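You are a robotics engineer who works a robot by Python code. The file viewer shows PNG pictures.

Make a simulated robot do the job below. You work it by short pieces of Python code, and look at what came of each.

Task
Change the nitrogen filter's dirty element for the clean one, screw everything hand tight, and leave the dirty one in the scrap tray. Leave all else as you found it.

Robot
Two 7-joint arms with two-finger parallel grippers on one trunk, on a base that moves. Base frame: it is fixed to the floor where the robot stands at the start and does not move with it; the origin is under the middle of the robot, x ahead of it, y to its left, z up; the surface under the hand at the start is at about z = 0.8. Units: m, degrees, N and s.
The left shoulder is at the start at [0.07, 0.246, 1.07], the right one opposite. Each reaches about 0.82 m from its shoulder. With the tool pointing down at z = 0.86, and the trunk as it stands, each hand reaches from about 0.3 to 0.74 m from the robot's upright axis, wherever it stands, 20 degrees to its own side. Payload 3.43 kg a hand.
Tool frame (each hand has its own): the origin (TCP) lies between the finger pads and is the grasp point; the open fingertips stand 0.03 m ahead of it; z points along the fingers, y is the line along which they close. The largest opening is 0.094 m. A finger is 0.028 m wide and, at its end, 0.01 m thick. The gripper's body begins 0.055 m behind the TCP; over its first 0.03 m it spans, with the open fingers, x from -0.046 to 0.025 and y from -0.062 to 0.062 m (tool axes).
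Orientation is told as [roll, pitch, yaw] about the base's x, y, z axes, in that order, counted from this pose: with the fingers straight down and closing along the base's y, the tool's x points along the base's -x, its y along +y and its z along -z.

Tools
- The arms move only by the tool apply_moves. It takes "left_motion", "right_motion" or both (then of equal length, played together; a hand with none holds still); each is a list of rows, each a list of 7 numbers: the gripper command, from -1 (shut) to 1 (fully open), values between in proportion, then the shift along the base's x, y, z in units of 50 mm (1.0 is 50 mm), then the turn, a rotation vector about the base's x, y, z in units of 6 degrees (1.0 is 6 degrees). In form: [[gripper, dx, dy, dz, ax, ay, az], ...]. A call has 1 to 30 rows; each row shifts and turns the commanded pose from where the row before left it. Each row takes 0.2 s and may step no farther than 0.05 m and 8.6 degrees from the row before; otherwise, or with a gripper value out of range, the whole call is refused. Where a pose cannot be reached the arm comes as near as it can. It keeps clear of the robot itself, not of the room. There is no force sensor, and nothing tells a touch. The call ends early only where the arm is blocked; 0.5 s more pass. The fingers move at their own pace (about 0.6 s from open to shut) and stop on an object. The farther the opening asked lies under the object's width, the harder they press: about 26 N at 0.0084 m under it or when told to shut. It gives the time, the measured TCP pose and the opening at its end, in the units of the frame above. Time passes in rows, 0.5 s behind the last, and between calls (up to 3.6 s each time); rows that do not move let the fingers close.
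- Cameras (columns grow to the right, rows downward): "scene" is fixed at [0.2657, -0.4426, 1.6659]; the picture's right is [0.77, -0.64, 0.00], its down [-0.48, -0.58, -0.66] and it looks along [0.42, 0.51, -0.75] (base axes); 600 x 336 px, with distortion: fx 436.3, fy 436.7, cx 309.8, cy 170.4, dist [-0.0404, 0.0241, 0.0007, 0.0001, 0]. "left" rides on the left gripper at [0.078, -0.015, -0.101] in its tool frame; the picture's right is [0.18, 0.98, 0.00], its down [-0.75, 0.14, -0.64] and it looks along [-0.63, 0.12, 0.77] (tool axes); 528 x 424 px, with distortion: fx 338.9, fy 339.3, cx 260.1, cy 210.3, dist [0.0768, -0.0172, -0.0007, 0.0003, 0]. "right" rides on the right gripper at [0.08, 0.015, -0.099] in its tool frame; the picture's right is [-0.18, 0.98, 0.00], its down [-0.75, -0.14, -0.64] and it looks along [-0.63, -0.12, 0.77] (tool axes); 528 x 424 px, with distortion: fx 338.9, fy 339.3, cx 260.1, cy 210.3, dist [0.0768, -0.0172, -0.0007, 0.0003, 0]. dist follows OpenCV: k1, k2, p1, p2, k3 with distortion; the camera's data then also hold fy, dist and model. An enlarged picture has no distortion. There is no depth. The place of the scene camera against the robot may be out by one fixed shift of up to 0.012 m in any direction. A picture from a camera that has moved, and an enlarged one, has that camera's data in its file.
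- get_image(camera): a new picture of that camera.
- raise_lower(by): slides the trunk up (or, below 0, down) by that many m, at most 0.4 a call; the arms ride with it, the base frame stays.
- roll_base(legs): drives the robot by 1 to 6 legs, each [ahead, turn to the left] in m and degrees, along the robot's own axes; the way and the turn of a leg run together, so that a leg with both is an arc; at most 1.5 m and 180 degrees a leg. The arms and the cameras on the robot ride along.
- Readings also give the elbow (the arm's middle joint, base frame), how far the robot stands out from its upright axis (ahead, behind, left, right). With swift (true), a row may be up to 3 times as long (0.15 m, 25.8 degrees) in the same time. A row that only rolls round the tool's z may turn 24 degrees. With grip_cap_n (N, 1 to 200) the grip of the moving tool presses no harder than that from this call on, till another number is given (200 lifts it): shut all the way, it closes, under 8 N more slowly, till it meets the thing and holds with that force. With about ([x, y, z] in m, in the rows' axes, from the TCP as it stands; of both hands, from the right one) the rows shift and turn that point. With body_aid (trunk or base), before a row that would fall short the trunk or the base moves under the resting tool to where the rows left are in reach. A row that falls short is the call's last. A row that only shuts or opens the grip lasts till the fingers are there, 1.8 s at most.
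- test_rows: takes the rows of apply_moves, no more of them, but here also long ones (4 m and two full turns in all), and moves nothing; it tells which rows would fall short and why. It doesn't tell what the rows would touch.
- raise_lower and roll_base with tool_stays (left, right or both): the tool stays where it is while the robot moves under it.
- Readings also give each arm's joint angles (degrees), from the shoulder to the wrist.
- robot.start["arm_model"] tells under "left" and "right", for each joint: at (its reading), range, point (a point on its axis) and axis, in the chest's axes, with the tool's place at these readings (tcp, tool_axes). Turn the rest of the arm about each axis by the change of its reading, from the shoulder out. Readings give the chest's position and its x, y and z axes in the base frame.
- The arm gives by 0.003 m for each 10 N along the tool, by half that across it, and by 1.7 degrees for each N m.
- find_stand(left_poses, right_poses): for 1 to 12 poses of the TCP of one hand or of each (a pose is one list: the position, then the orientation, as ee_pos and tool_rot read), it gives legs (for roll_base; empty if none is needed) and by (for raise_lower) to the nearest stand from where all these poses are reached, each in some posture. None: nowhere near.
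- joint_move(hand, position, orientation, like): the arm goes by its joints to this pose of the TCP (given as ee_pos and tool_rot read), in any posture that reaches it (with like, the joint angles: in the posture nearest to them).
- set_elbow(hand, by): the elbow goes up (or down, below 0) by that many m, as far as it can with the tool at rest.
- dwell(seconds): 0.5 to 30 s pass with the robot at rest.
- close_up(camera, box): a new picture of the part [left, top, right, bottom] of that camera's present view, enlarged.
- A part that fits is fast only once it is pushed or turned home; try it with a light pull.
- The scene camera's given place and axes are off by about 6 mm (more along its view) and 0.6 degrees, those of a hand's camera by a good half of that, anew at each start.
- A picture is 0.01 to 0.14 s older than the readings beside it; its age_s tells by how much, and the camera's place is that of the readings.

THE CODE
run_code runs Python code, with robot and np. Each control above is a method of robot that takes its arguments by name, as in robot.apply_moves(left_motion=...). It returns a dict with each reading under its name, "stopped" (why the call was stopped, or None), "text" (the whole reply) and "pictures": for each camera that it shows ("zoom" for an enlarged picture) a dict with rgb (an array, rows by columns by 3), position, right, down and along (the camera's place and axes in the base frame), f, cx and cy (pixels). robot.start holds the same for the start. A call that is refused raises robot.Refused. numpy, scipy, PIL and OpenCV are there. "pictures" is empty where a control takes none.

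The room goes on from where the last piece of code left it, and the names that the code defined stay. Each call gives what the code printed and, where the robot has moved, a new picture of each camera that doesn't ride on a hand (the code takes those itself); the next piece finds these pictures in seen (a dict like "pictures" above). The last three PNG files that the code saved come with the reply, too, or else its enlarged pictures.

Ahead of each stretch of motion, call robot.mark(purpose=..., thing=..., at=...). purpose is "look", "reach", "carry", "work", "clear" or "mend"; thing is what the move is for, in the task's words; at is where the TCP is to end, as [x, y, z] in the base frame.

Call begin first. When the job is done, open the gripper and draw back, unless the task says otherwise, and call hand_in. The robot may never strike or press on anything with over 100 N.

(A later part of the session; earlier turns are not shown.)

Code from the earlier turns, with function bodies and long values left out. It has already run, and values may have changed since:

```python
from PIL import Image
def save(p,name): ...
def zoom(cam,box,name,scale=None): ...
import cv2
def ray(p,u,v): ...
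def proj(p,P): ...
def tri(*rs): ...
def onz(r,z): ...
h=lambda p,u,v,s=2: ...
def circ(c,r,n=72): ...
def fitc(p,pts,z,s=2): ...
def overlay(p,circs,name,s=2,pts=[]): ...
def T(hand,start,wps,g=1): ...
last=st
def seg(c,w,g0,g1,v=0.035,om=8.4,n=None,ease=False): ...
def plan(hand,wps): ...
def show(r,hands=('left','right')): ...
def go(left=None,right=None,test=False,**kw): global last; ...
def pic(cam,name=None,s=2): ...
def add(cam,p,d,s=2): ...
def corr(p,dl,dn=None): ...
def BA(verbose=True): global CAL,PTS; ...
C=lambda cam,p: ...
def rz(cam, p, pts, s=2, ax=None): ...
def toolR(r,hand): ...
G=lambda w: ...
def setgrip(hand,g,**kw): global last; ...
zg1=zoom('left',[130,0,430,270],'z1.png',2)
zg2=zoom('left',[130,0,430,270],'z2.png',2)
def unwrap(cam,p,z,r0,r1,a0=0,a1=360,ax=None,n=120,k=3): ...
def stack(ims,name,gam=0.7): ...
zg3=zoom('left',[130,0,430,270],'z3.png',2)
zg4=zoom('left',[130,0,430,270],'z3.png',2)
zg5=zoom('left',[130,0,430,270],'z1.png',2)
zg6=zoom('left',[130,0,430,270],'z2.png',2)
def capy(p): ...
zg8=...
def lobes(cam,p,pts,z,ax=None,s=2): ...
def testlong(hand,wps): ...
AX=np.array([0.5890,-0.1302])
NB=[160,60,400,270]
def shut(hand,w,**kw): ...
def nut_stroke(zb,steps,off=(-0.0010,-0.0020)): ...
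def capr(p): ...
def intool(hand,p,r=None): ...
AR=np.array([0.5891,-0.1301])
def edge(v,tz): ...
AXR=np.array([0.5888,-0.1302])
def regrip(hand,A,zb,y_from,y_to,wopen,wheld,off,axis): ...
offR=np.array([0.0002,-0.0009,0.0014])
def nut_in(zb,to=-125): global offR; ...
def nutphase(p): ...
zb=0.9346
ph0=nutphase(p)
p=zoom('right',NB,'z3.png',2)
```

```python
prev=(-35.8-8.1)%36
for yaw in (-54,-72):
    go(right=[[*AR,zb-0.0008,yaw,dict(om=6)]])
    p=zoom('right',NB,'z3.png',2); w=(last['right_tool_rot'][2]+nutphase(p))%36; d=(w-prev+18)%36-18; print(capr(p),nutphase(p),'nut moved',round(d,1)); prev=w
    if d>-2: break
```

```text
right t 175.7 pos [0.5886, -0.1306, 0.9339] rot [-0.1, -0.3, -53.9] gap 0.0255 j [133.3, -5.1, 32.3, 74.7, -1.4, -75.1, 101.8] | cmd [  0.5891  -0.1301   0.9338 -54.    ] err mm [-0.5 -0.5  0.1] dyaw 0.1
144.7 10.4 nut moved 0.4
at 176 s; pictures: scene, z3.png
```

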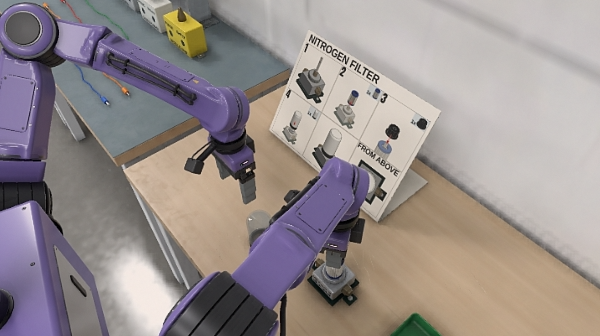

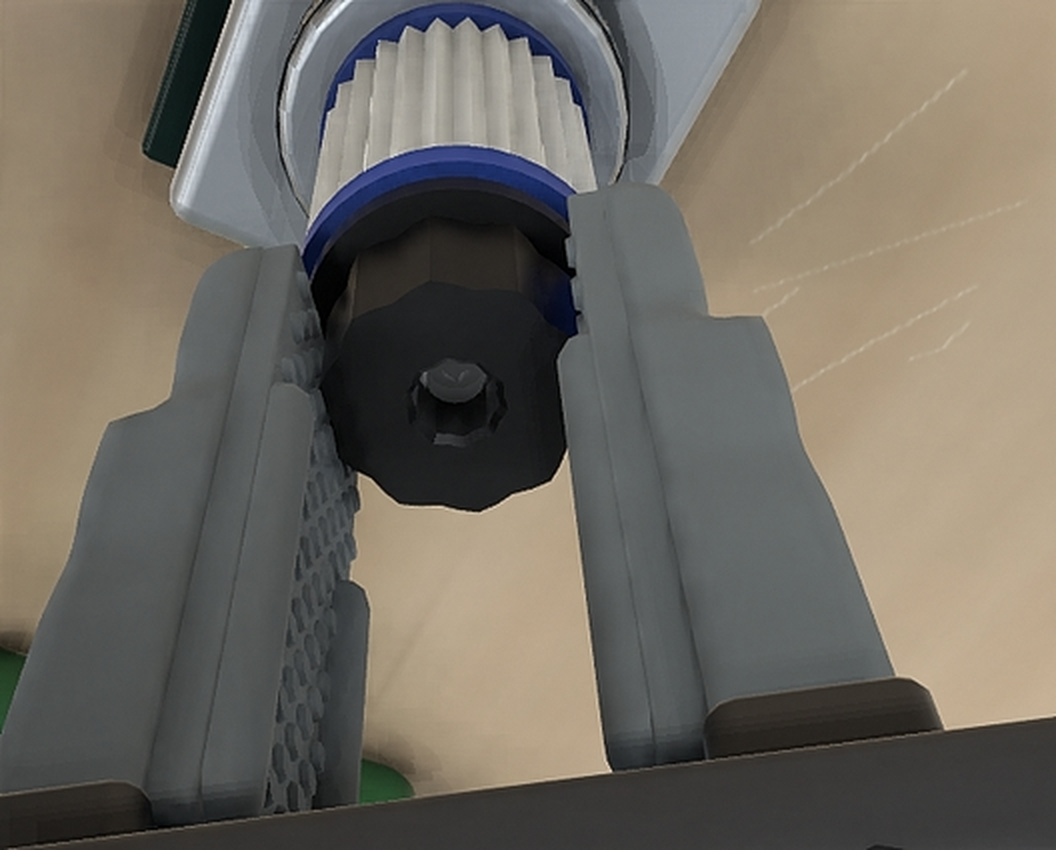

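```python
BW=np.array([0.5292,0.0494])
robot.mark(purpose='clear',thing='element nut',at=[0.45,-0.38,1.02])
Rw=[[*AR,0.9345,-54,dict(n=1,g=G(0.05))],[*AR,0.9345,-54,dict(n=1)],[*AR,0.975,-54,dict(n=2,g=G(0.07))],[0.57,-0.17,1.0,-46,dict(n=2,g=1)],[0.45,-0.38,1.02,-10,dict(n=6)]]
Lw=[[0.53,0.12,0.96,0,dict(n=6)],[0.5295,0.06,0.94,25,dict(n=3)],[*BW,0.915,40,dict(n=3)]]
a={k+'_motion':[[float(x) for x in r] for r in plan(k,w)[0]] for k,w in (('left',Lw),('right',Rw))}
t=robot.test_rows(**a)['text']; print(t)
if 'every row' in t:
    go(left=Lw,right=Rw)
    zb0=zoom('left',[130,0,430,270],'z1.png',2); zs11=zoom('scene',[295,235,375,305],'z2.png',2)
```

```text
every row is in reach
left t 179.1 pos [0.53, 0.0496, 0.9157] rot [0.1, 0.1, 40.2] gap 0.0783 j [145.6, 18.5, 31.1, 109.9, -23.0, -62.7, 112.3] | cmd [ 0.5292  0.0494  0.915  40.    ] err mm [0.8 0.2 0.7] dyaw 0.2
right t 179.1 pos [0.4498, -0.3775, 1.0201] rot [0.1, 0.1, -10.2] gap 0.0936 j [162.6, 44.3, 22.9, 107.8, -21.2, -91.8, 56.5] | cmd [  0.45  -0.38   1.02 -10.  ] err mm [-0.2  2.5  0.1] dyaw -0.2
at 179 s; pictures: scene, z1.png, z2.png
```

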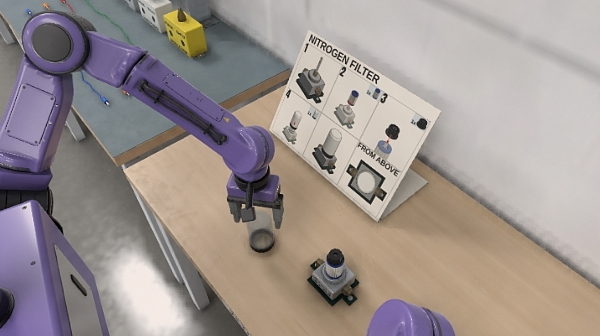

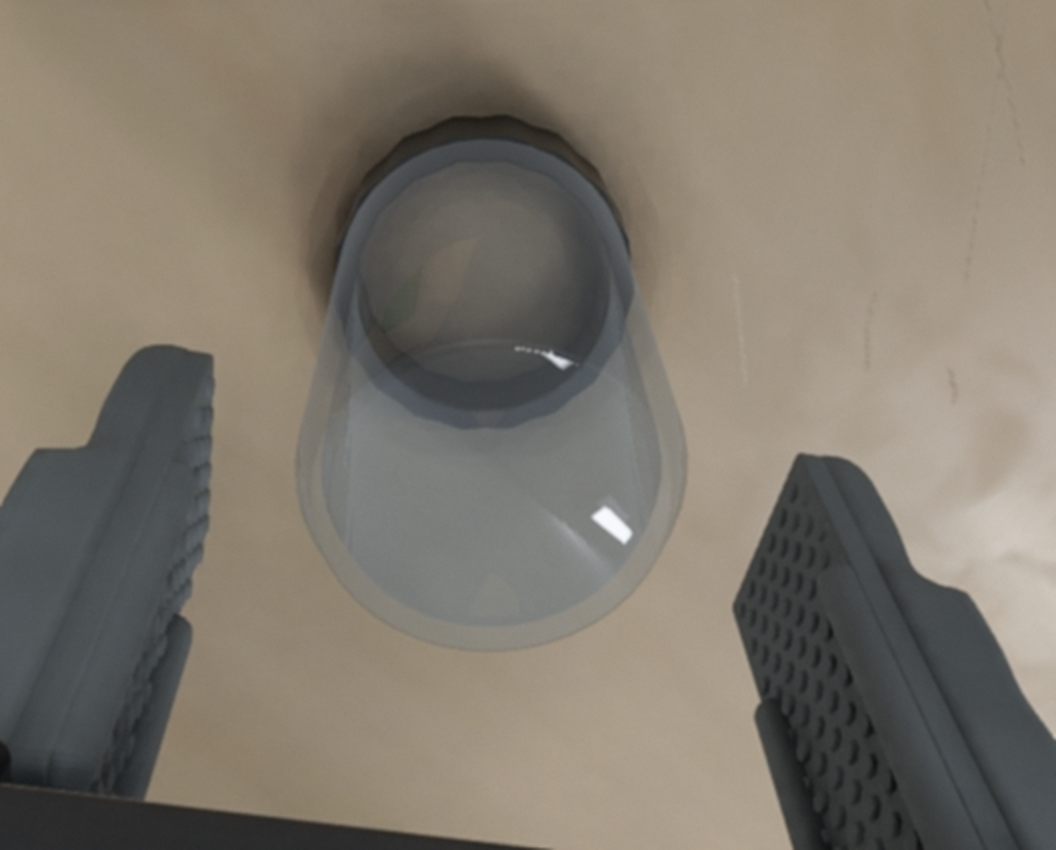

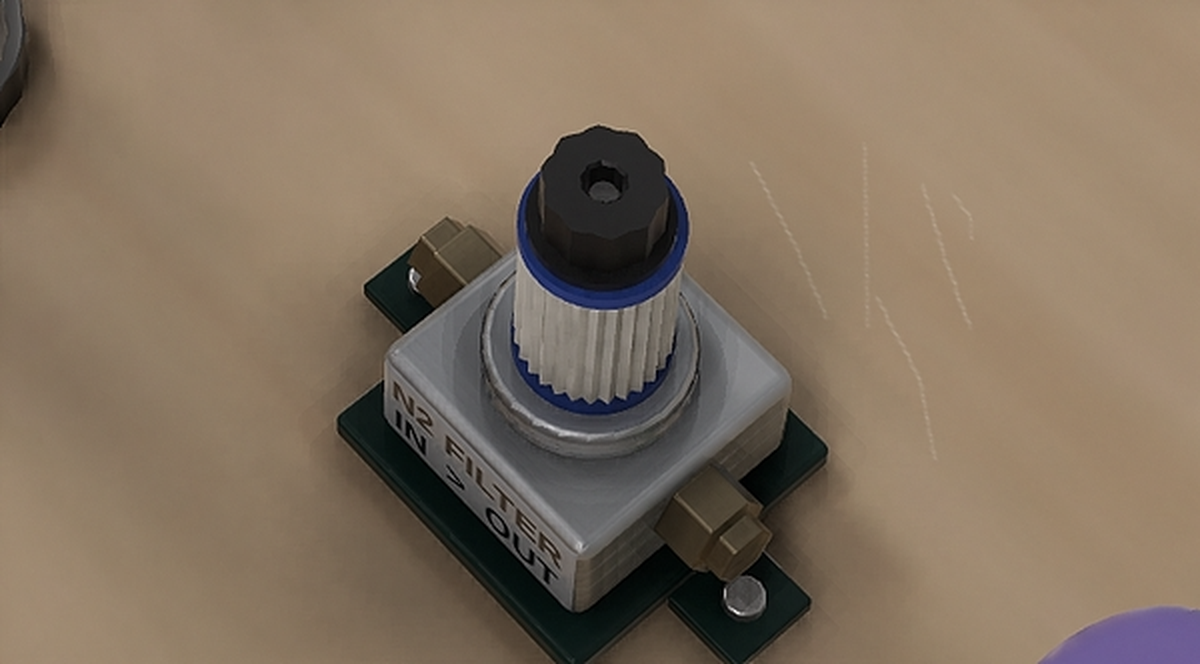

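```python
qt=intool('left',zb0)
ringtop_ref=[(325,345),(375,285),(430,257),(490,247),(555,257),(610,287),(660,345)]
ringtop_now=[(343,240),(380,180),(425,151),(485,139),(545,152),(590,183),(625,240)]
for zr in (0.8085,0.810):
    a_=fitc(qt,ringtop_ref,0.8625-zr); b_=fitc(qt,ringtop_now,last['left_ee_pos'][2]-zr); print(a_[:2],b_[:2])
inner_ref=[(338,400),(380,310),(490,272),(605,312),(648,400),(600,510),(490,553),(380,510)]
inner_now=[(359,280),(395,197),(485,162),(575,197),(610,280),(575,370),(485,408),(393,370)]
print(fitc(qt,inner_ref,0.8625-0.809)[:2],fitc(qt,inner_now,last['left_ee_pos'][2]-0.809)[:2])
```

```text
(array([-0.002, -0.001]), np.float64(0.0287)) (array([-0.0019, -0.0014]), np.float64(0.0287))
(array([-0.0012, -0.0011]), np.float64(0.0284)) (array([-0.0012, -0.0016]), np.float64(0.0285))
(array([-0.0005, -0.001 ]), np.float64(0.0242)) (array([-0.001 , -0.0014]), np.float64(0.0243))
at 179 s; pictures: none, as the robot has not moved
```

```python
robot.mark(purpose='reach',thing='filter bowl',at=[*BW,0.863])
B2=BW+np.array([0.0006,0.0])
go(left=[[*B2,0.863,50,dict(n=4,g=G(0.068))]])
shut('left',0.057,grip_cap_n=200)
zb1=zoom('left',[130,0,430,270],'z1.png',2)
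AL=np.array([0.5890,-0.1302])
W=[[*B2,0.90,55,dict(n=2)],[0.535,0.035,0.98,65,dict(n=3)],[0.552,-0.02,1.006,75,dict(n=2)],[0.583,-0.112,1.006,88,dict(n=3)],[*AL,1.0,90,dict(n=2)],[*AL,0.99,90,dict(n=1)]]
go(left=W+[[*AL,0.91,90]],test=True)
```

```text
left t 180.7 pos [0.5309, 0.0486, 0.8634] rot [-0.2, 0.0, 50.0] gap 0.0684 j [140.8, 14.2, 27.4, 110.1, -26.4, -52.8, 119.3] | cmd [5.298e-01 4.940e-02 8.630e-01 5.000e+01] err mm [ 1.1 -0.8  0.4] dyaw 0.0
left t 181.6 pos [0.5308, 0.0485, 0.8632] rot [-0.1, 0.0, 50.0] gap 0.0554 j [140.7, 14.2, 27.4, 110.0, -26.3, -52.8, 119.3] | cmd [5.298e-01 4.940e-02 8.630e-01 5.000e+01] err mm [ 1.  -0.9  0.2] dyaw 0.0
16 every row is in reach
at 182 s; pictures: scene, z1.png
```

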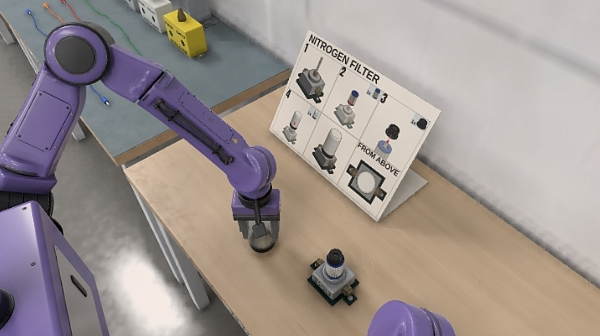

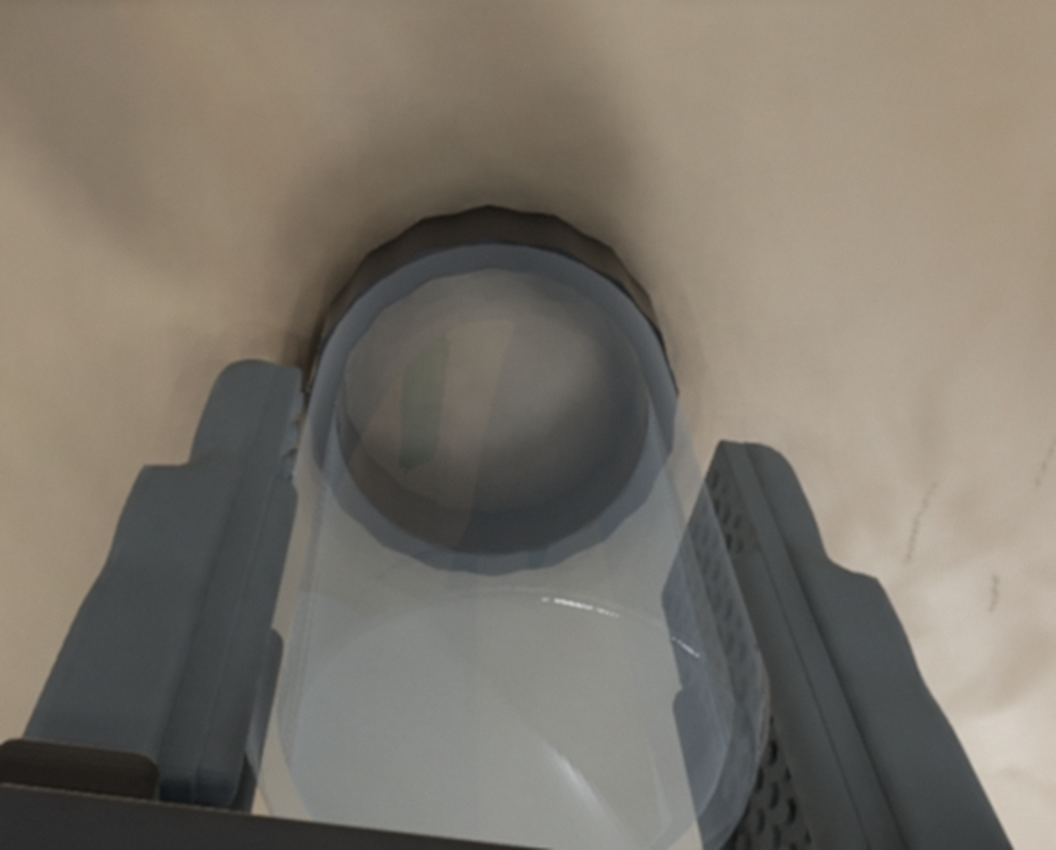

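```python
robot.mark(purpose='carry',thing='filter bowl',at=[*AX,0.908])
go(left=W)
zb2=zoom('left',[130,0,430,270],'z1.png',2)
overlay(C('left',zb2),[([*AX,0.8465],0.024,'yellow'),([*AX,0.9135],0.0135,'red')],'z1.png')
```

```text
left t 184.8 pos [0.5893, -0.1313, 0.9913] rot [0.0, 0.2, 90.0] gap 0.0554 j [135.2, -13.9, 32.2, 62.1, 11.7, -87.2, 162.1] | cmd [ 0.589  -0.1302  0.99   90.    ] err mm [ 0.3 -1.1  1.3] dyaw 0.0
at 185 s; pictures: scene, z1.png
```

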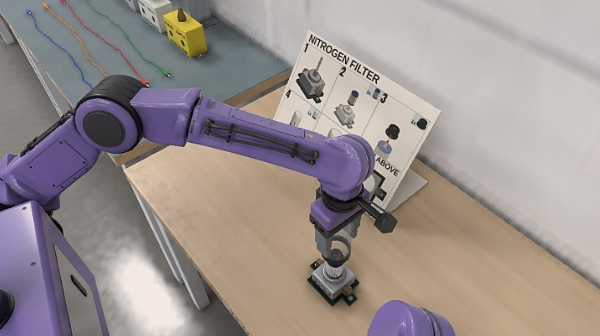

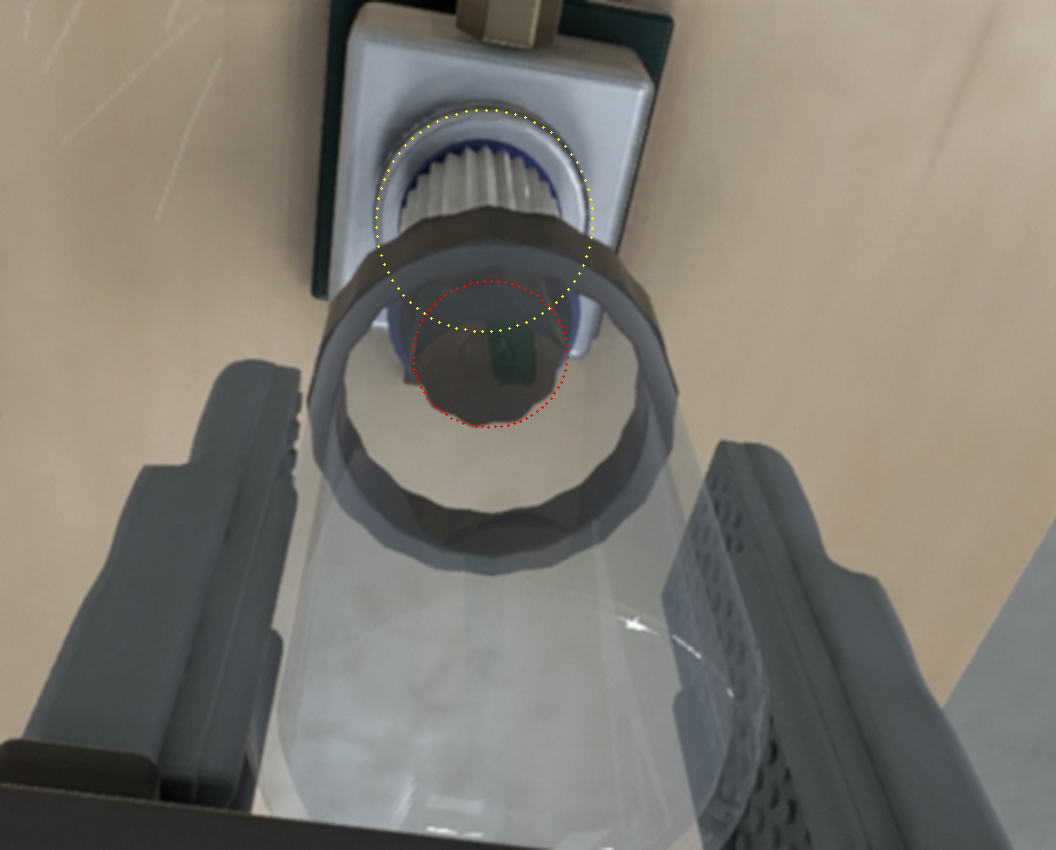

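```python
AL=np.array([0.5889,-0.1296])
go(left=[[*AL,0.93,90,dict(n=4)],[*AL,0.917,90,dict(n=2)]])
zb3=zoom('left',[130,0,430,270],'z1.png',2)
overlay(C('left',zb3),[([*AX,0.8975],0.018,'red')],'z2.png',pts=[PTS[k] for k in ('pPP','pPM','pMM','pMP','tA','tB','tC','tD')])
overlay(C('left',zg8),[([*AX,0.8975],0.018,'red')],'z3.png',pts=[PTS[k] for k in ('pPP','pPM','pMM','pMP','tA','tB','tC','tD')])
```

```text
left t 186.6 pos [0.5897, -0.1302, 0.9167] rot [0.0, 0.2, 90.0] gap 0.0554 j [130.0, -15.2, 29.7, 66.1, 6.4, -75.7, 158.5] | cmd [ 0.5889 -0.1296  0.917  90.    ] err mm [ 0.8 -0.6 -0.3] dyaw 0.0
at 187 s; pictures: scene, z1.png, z2.png, z3.png
```

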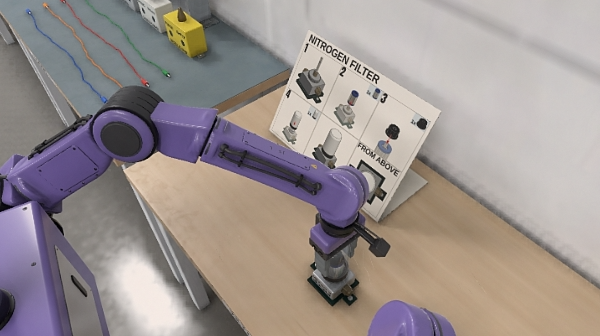

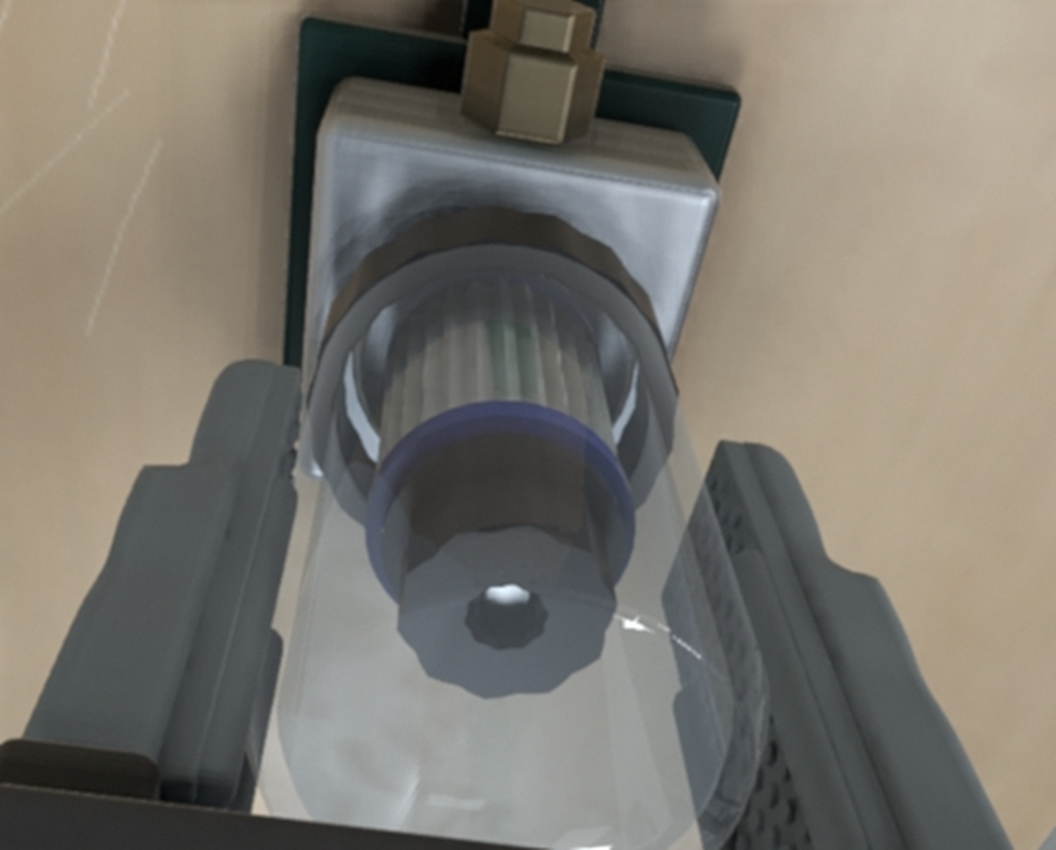

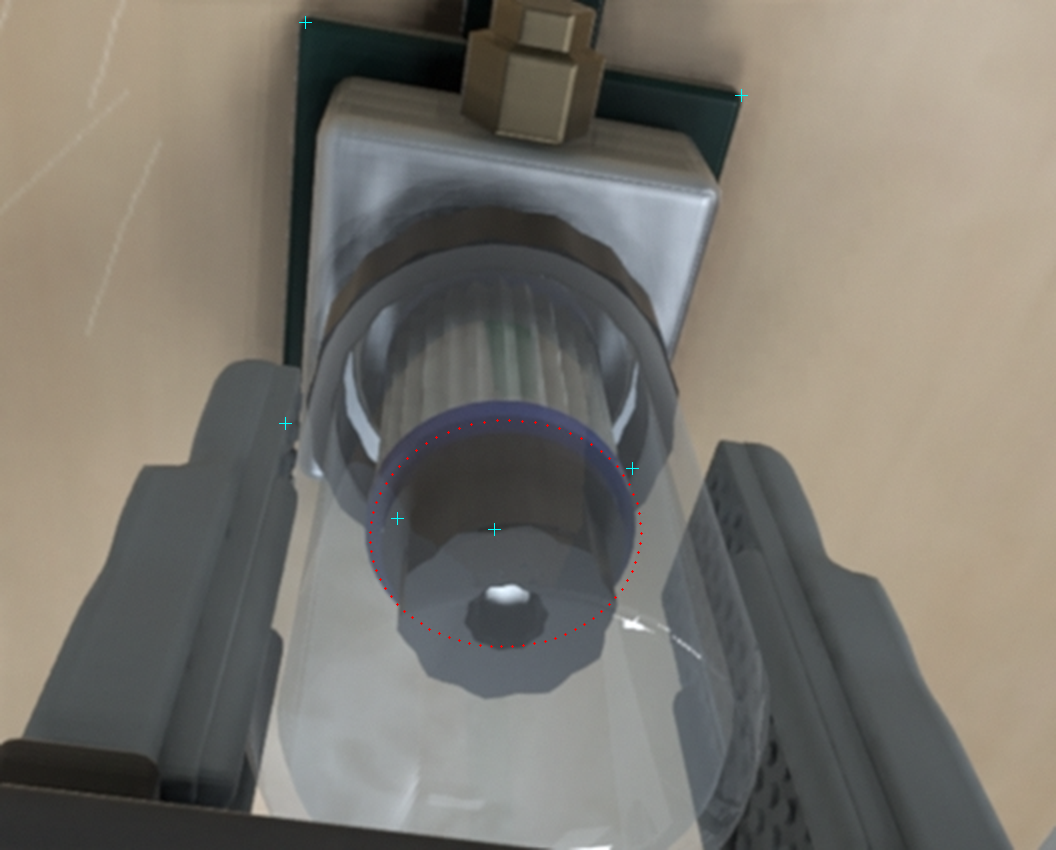

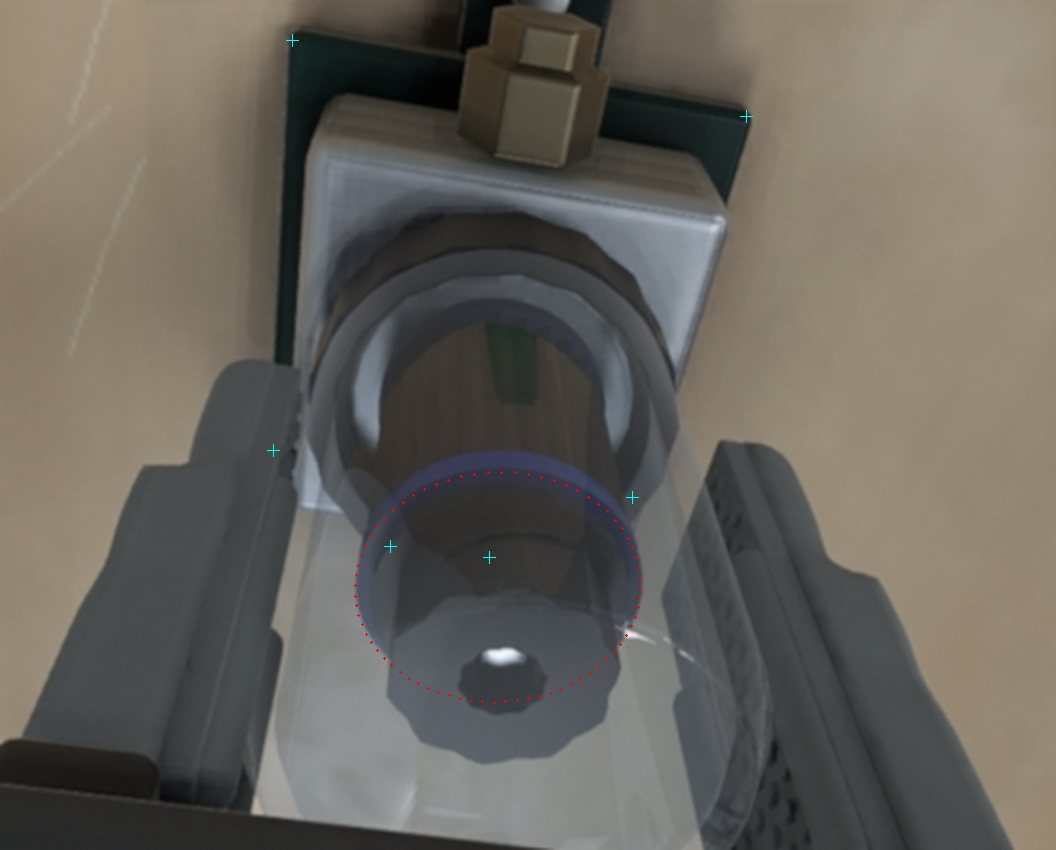

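```python
AL=np.array([0.5884,-0.1296])
go(left=[[*AL,0.9070,90,dict(n=4)]])
zb4=zoom('left',[130,0,430,270],'z1.png',2); print(capy(zb4))
```

```text
left t 187.7 pos [0.5884, -0.1311, 0.9096] rot [0.0, 0.3, 90.0] gap 0.0554 j [129.4, -15.5, 29.4, 66.3, 6.1, -74.5, 158.1] | cmd [ 0.5884 -0.1296  0.907  90.    ] err mm [ 0.  -1.5  2.6] dyaw 0.0
430.4
at 188 s; pictures: scene, z1.png
```

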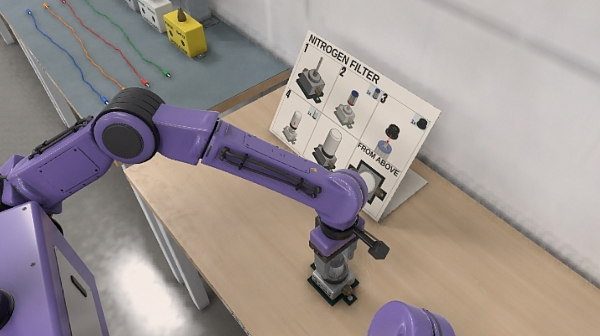

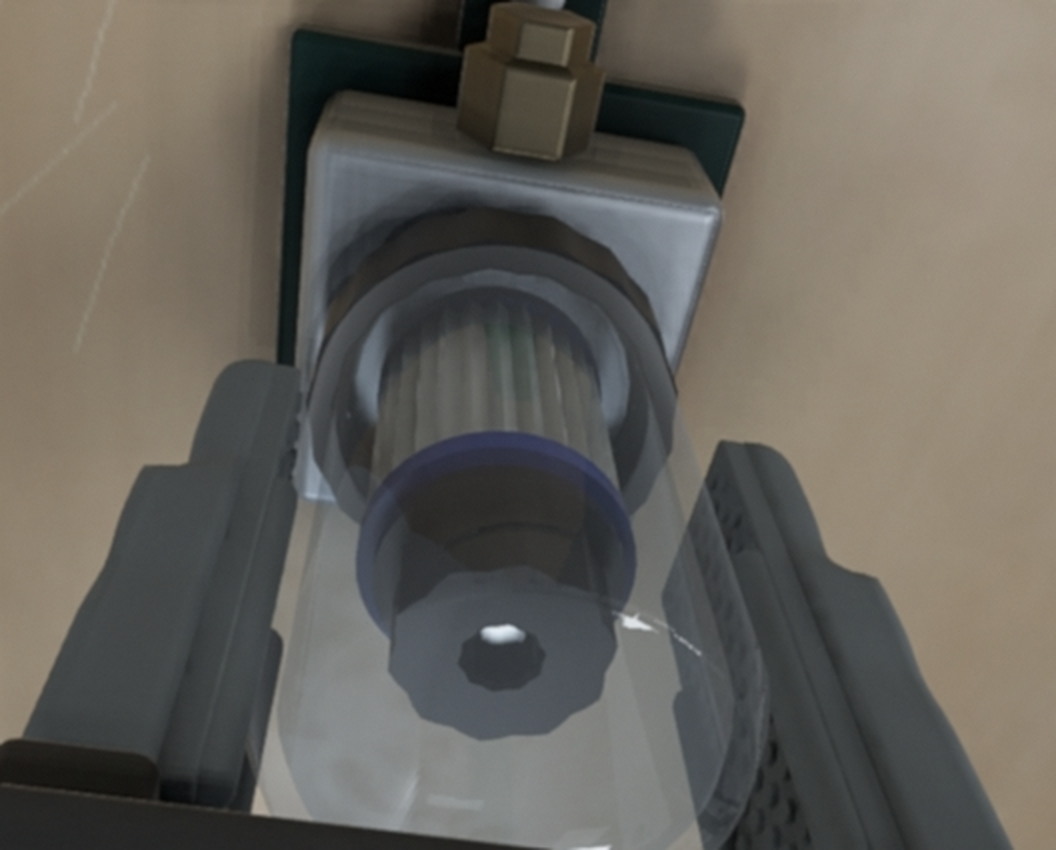

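```python
robot.mark(purpose='work',thing='filter bowl',at=[*AX,0.907])
AL=np.array([0.5888,-0.1301])
go(left=[[*AL,0.9070,50,dict(om=10)],[*AL,0.9055,-240,dict(om=22.5)]])
zb5=zoom('left',[130,0,430,270],'z1.png',2); print(capy(zb5))
```

```text
left t 191.7 pos [0.5892, -0.1317, 0.9076] rot [0.0, 0.2, 120.1] gap 0.0554 j [91.7, 6.1, 92.8, 66.4, -52.1, -114.0, -131.8] | cmd [ 5.888e-01 -1.301e-01  9.055e-01 -2.400e+02] err mm [ 0.4 -1.6  2.1] dyaw 0.1
436.9
at 192 s; pictures: scene, z1.png
```

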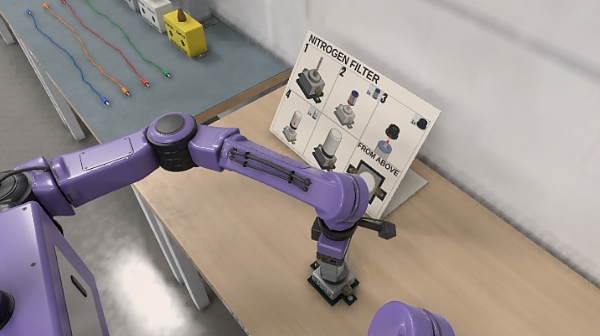

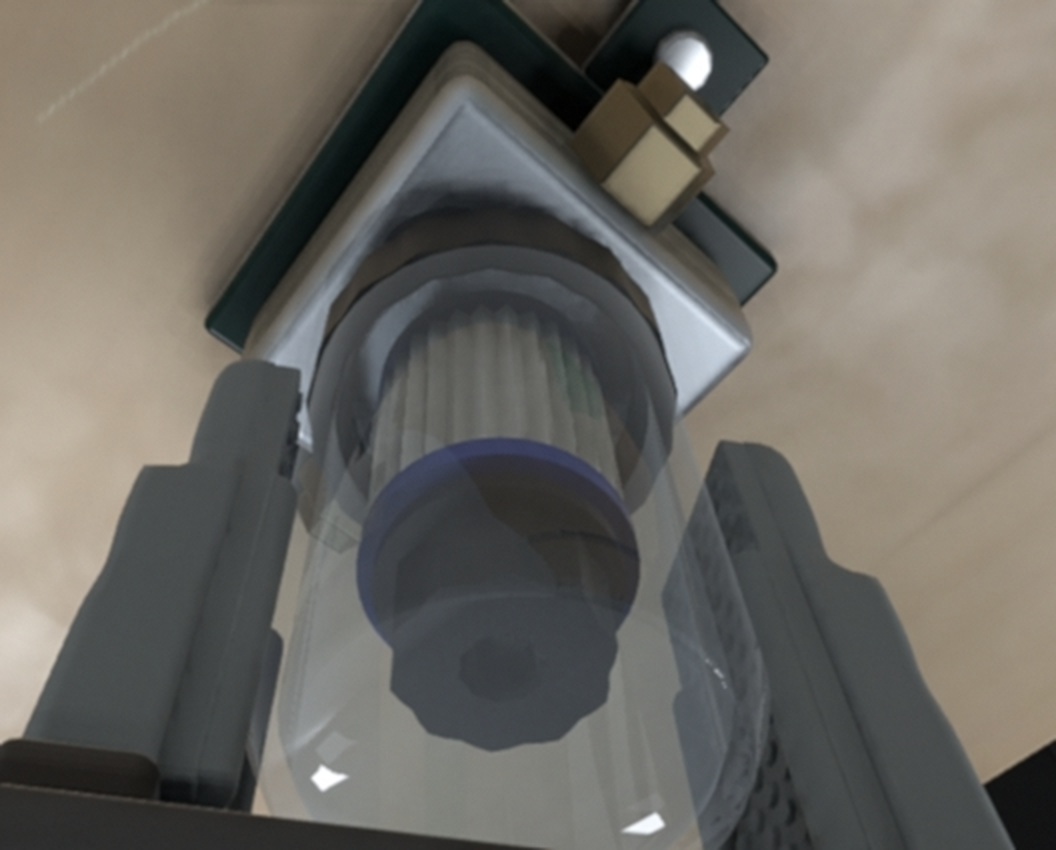

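```python
AXL=np.array([0.5889,-0.1305]); offL=np.zeros(3); LB=[130,0,430,270]
def bowl_in(zb,to=-240):
    global offL
    offL=regrip('left',AL,zb,-240,90,0.070,0.057,offL,AXL)
    p=zoom('left',LB,'z1.png',2); print(capy(p))
    go(left=[[*AL,zb-0.0004-0.002*(90-to)/360,to,dict(om=22.5)]])
    p=zoom('left',LB,'z2.png',2); print(capy(p)); return p
robot.mark(purpose='work',thing='filter bowl',at=[*AX,0.903])
p=bowl_in(0.9066); save(p,'z3.png')
p=bowl_in(0.9047)
```

```text
left t 195.8 pos [0.589, -0.1291, 0.907] rot [0.2, 0.2, 90.1] gap 0.0696 j [128.9, -15.4, 29.4, 66.2, 5.7, -74.5, 158.2] | cmd [ 0.5888 -0.1301  0.9066 90.    ] err mm [0.2 1.  0.4] dyaw 0.1
left t 196.8 pos [0.5886, -0.1302, 0.907] rot [0.2, 0.2, 90.0] gap 0.0557 j [128.9, -15.4, 29.4, 66.2, 5.7, -74.5, 158.2] | cmd [ 0.5888 -0.1301  0.9066 90.    ] err mm [-0.2 -0.1  0.4] dyaw 0.0
435.1
left t 200.4 pos [0.5891, -0.1293, 0.9056] rot [0.2, 0.0, 119.8] gap 0.0557 j [91.4, 6.1, 92.4, 66.2, -52.2, -113.6, -132.5] | cmd [ 5.888e-01 -1.301e-01  9.044e-01 -2.400e+02] err mm [0.3 0.8 1.2] dyaw -0.2
441.8
left t 204.8 pos [0.5906, -0.1313, 0.906] rot [0.2, -0.1, 90.1] gap 0.0695 j [128.5, -15.7, 29.3, 65.6, 5.7, -74.8, 158.5] | cmd [ 0.5888 -0.1301  0.9047 90.    ] err mm [ 1.8 -1.2  1.3] dyaw 0.1
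left t 205.6 pos [0.5871, -0.1289, 0.9058] rot [0.2, -0.1, 90.1] gap 0.0645 j [128.9, -15.6, 29.3, 66.3, 5.6, -74.4, 158.4] | cmd [ 0.5874 -0.1295  0.9037 90.    ] err mm [-0.3  0.6  2.1] dyaw 0.1
left t 206.5 pos [0.5882, -0.1294, 0.9058] rot [0.1, -0.1, 90.1] gap 0.0557 j [128.9, -15.6, 29.3, 66.4, 5.6, -74.3, 158.4] | cmd [ 0.5874 -0.1295  0.9037 90.    ] err mm [0.8 0.1 2.1] dyaw 0.1
441.8
left t 210.1 pos [0.5878, -0.1305, 0.9034] rot [0.1, -0.1, 119.7] gap 0.0557 j [91.6, 6.1, 92.2, 66.2, -51.9, -113.7, -132.4] | cmd [ 5.888e-01 -1.301e-01  9.025e-01 -2.400e+02] err mm [-1.  -0.4  0.9] dyaw -0.3
448.6
at 210 s; pictures: scene, z3.png, z1.png, z2.png
```

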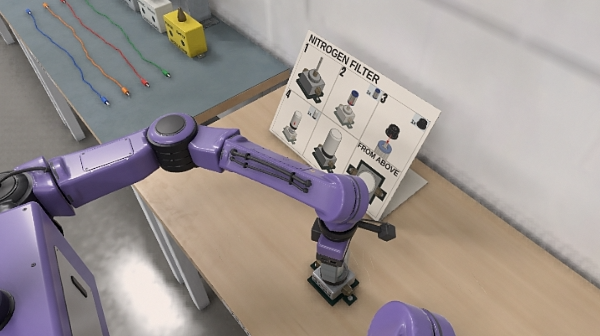

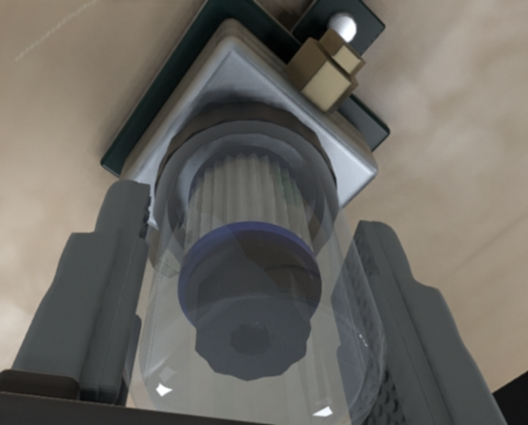

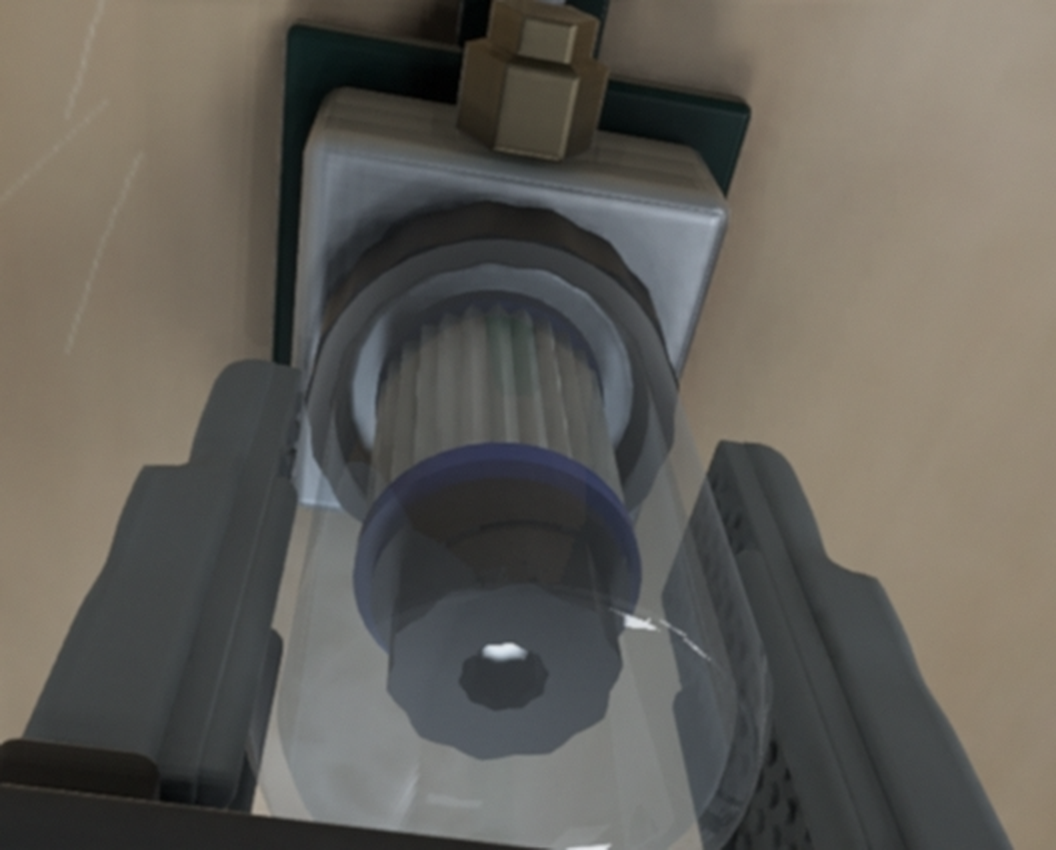

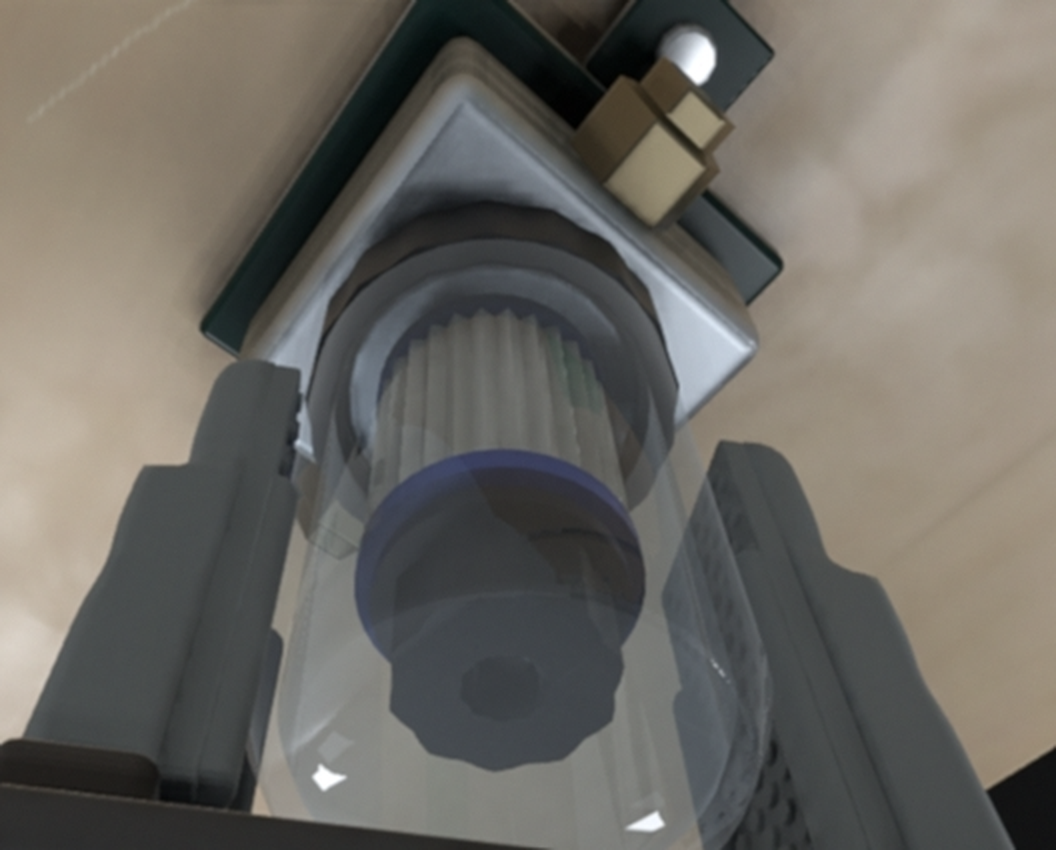

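```python
def ringphase(p):
    a=cv2.GaussianBlur(np.asarray(p['rgb']).astype(float),(3,3),0.7); g=a[...,2]   # blue: ring is brownish, block bluish
    cx,cy,ky=246.5,196.0,1.0
    ang=np.radians(np.arange(-42,42.1,0.5)); rs=[]
    R_=np.arange(82,104,0.25)
    for t in ang:
        v=cv2.remap(g.astype('float32'),(cx+R_*np.sin(t)).astype('float32')[None],(cy-R_*np.cos(t)).astype('float32')[None],cv2.INTER_LINEAR)[0]
        d=np.gradient(cv2.GaussianBlur(v[None],(7,1),1.5)[0]); k=int(np.argmax(d)); rs.append(R_[k])
    rs=np.array(rs)
    A=np.c_[np.ones_like(ang),ang,ang**2,ang**3,np.cos(18*ang),np.sin(18*ang)]
    w=np.ones_like(rs)
    for _ in range(5):
        c=np.linalg.lstsq(A*w[:,None],rs*w,rcond=None)[0]; w=1/np.sqrt(1+((rs-A@c)/0.4)**2)
    return round(float(np.degrees(np.arctan2(c[5],c[4]))/18),1),round(float(np.hypot(c[4],c[5])),2)
print([ringphase(q) for q in (zg1,zg2,zg3,zg4,zg5,zg6,p)])
robot.mark(purpose='work',thing='filter bowl',at=[*AX,0.902])
zb=0.9028
regrip('left',AL,zb,-240,-40,0.070,0.057,np.zeros(3),AXL)
p=zoom('left',LB,'z1.png',2); print(capy(p),ringphase(p))
go(left=[[*AL,zb-0.0007,-113,dict(om=19)]])
p=zoom('left',LB,'z2.png',2); print(capy(p),ringphase(p))
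```

```text
[(7.1, 1.06), (-3.3, 0.62), (-2.8, 1.04), (-0.6, 1.04), (9.9, 1.18), (2.7, 0.64), (-9.9, 1.59)]
left t 213.4 pos [0.5891, -0.1311, 0.9032] rot [0.2, 0.1, -39.8] gap 0.0699 j [115.2, -1.1, 55.3, 66.1, -26.0, -86.1, 48.5] | cmd [  0.5888  -0.1301   0.9028 -40.    ] err mm [ 0.3 -1.   0.4] dyaw 0.2
left t 214.3 pos [0.5887, -0.1316, 0.9034] rot [0.1, 0.2, -40.0] gap 0.055 j [115.1, -1.1, 55.4, 66.0, -26.0, -86.1, 48.2] | cmd [  0.5888  -0.1301   0.9028 -40.    ] err mm [-0.1 -1.5  0.6] dyaw 0.0
455.6 (-0.7, 1.17)
left t 215.7 pos [0.5891, -0.1305, 0.9035] rot [0.1, 0.1, -112.8] gap 0.055 j [106.0, 3.8, 70.3, 66.4, -38.7, -96.1, -15.7] | cmd [   0.5888   -0.1301    0.9021 -113.    ] err mm [ 0.3 -0.4  1.4] dyaw 0.2
455.6 (-3.0, 1.14)
at 216 s; pictures: scene, z1.png, z2.png
```

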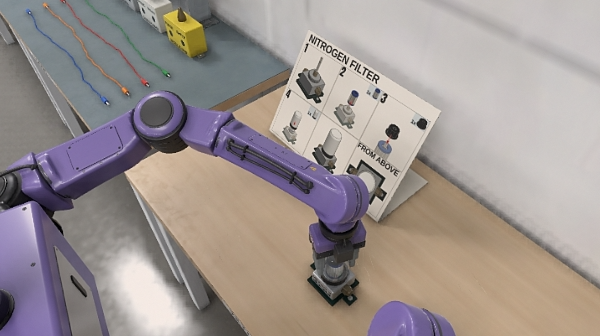

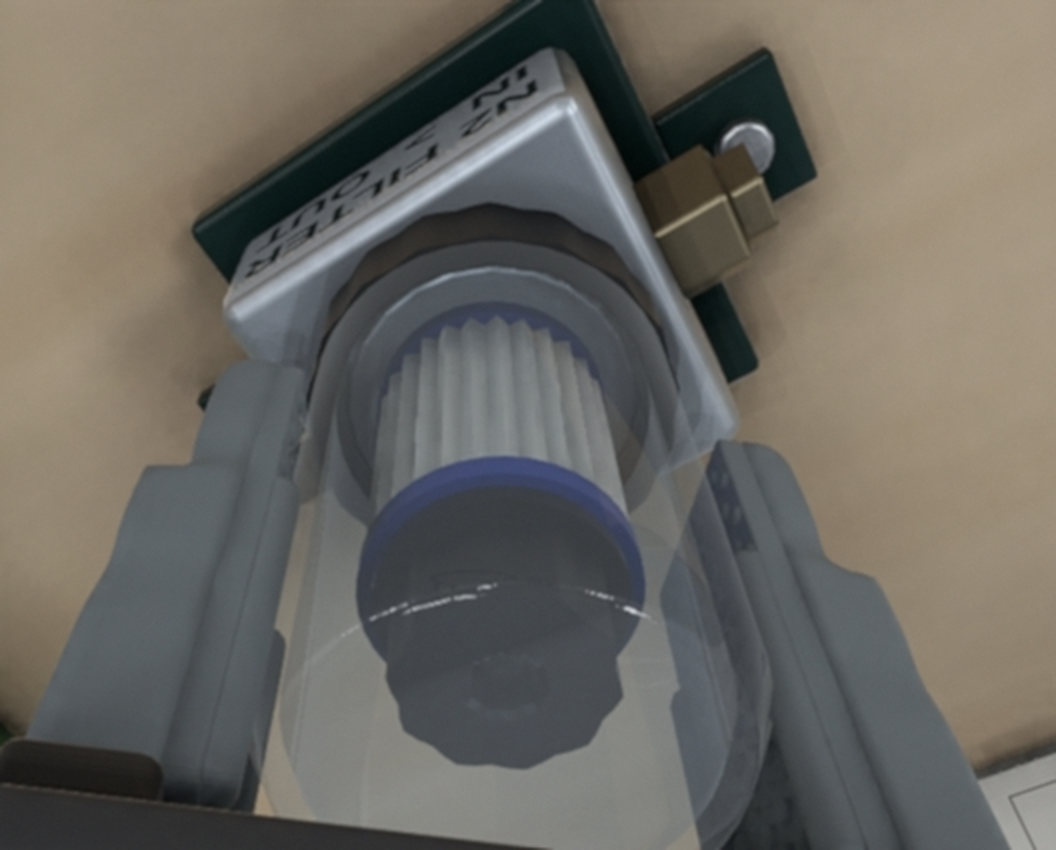

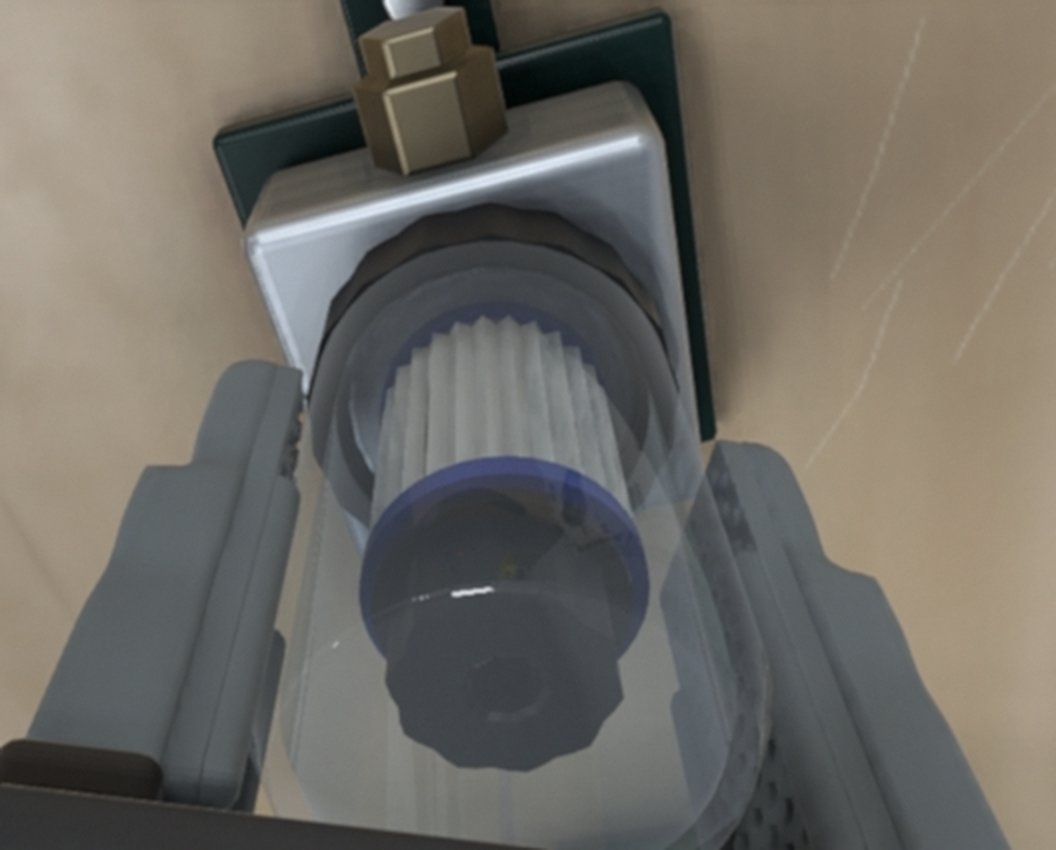

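```python
crops=[]
def crop(p):
    a=np.asarray(p['rgb']).astype(float)[88:150,160:335]; a=(255*np.clip(a/200,0,1)**0.7).astype('uint8')
    return cv2.resize(a,None,fx=6,fy=4,interpolation=cv2.INTER_CUBIC)
crops.append(crop(p))
for yaw in (-136,-149):
    go(left=[[*AL,zb-0.0009,yaw,dict(om=6.6)]])
    p=zoom('left',LB,'z2.png',2); crops.append(crop(p))
Image.fromarray(np.vstack(crops)).save('z1.png')
```

```text
left t 216.9 pos [0.5894, -0.1303, 0.9034] rot [0.0, 0.1, -134.7] gap 0.0547 j [104.1, 4.5, 73.2, 66.4, -40.7, -98.1, -36.1] | cmd [ 5.888e-01 -1.301e-01  9.019e-01 -1.360e+02] err mm [ 0.6 -0.2  1.5] dyaw 1.3
left t 217.9 pos [0.5887, -0.1307, 0.9035] rot [-0.1, 0.1, -145.9] gap 0.0556 j [102.6, 5.0, 75.7, 66.5, -42.3, -100.3, -45.8] | cmd [ 5.888e-01 -1.301e-01  9.019e-01 -1.490e+02] err mm [-0.1 -0.6  1.6] dyaw 3.1
at 218 s; pictures: scene, z2.png, z1.png
```

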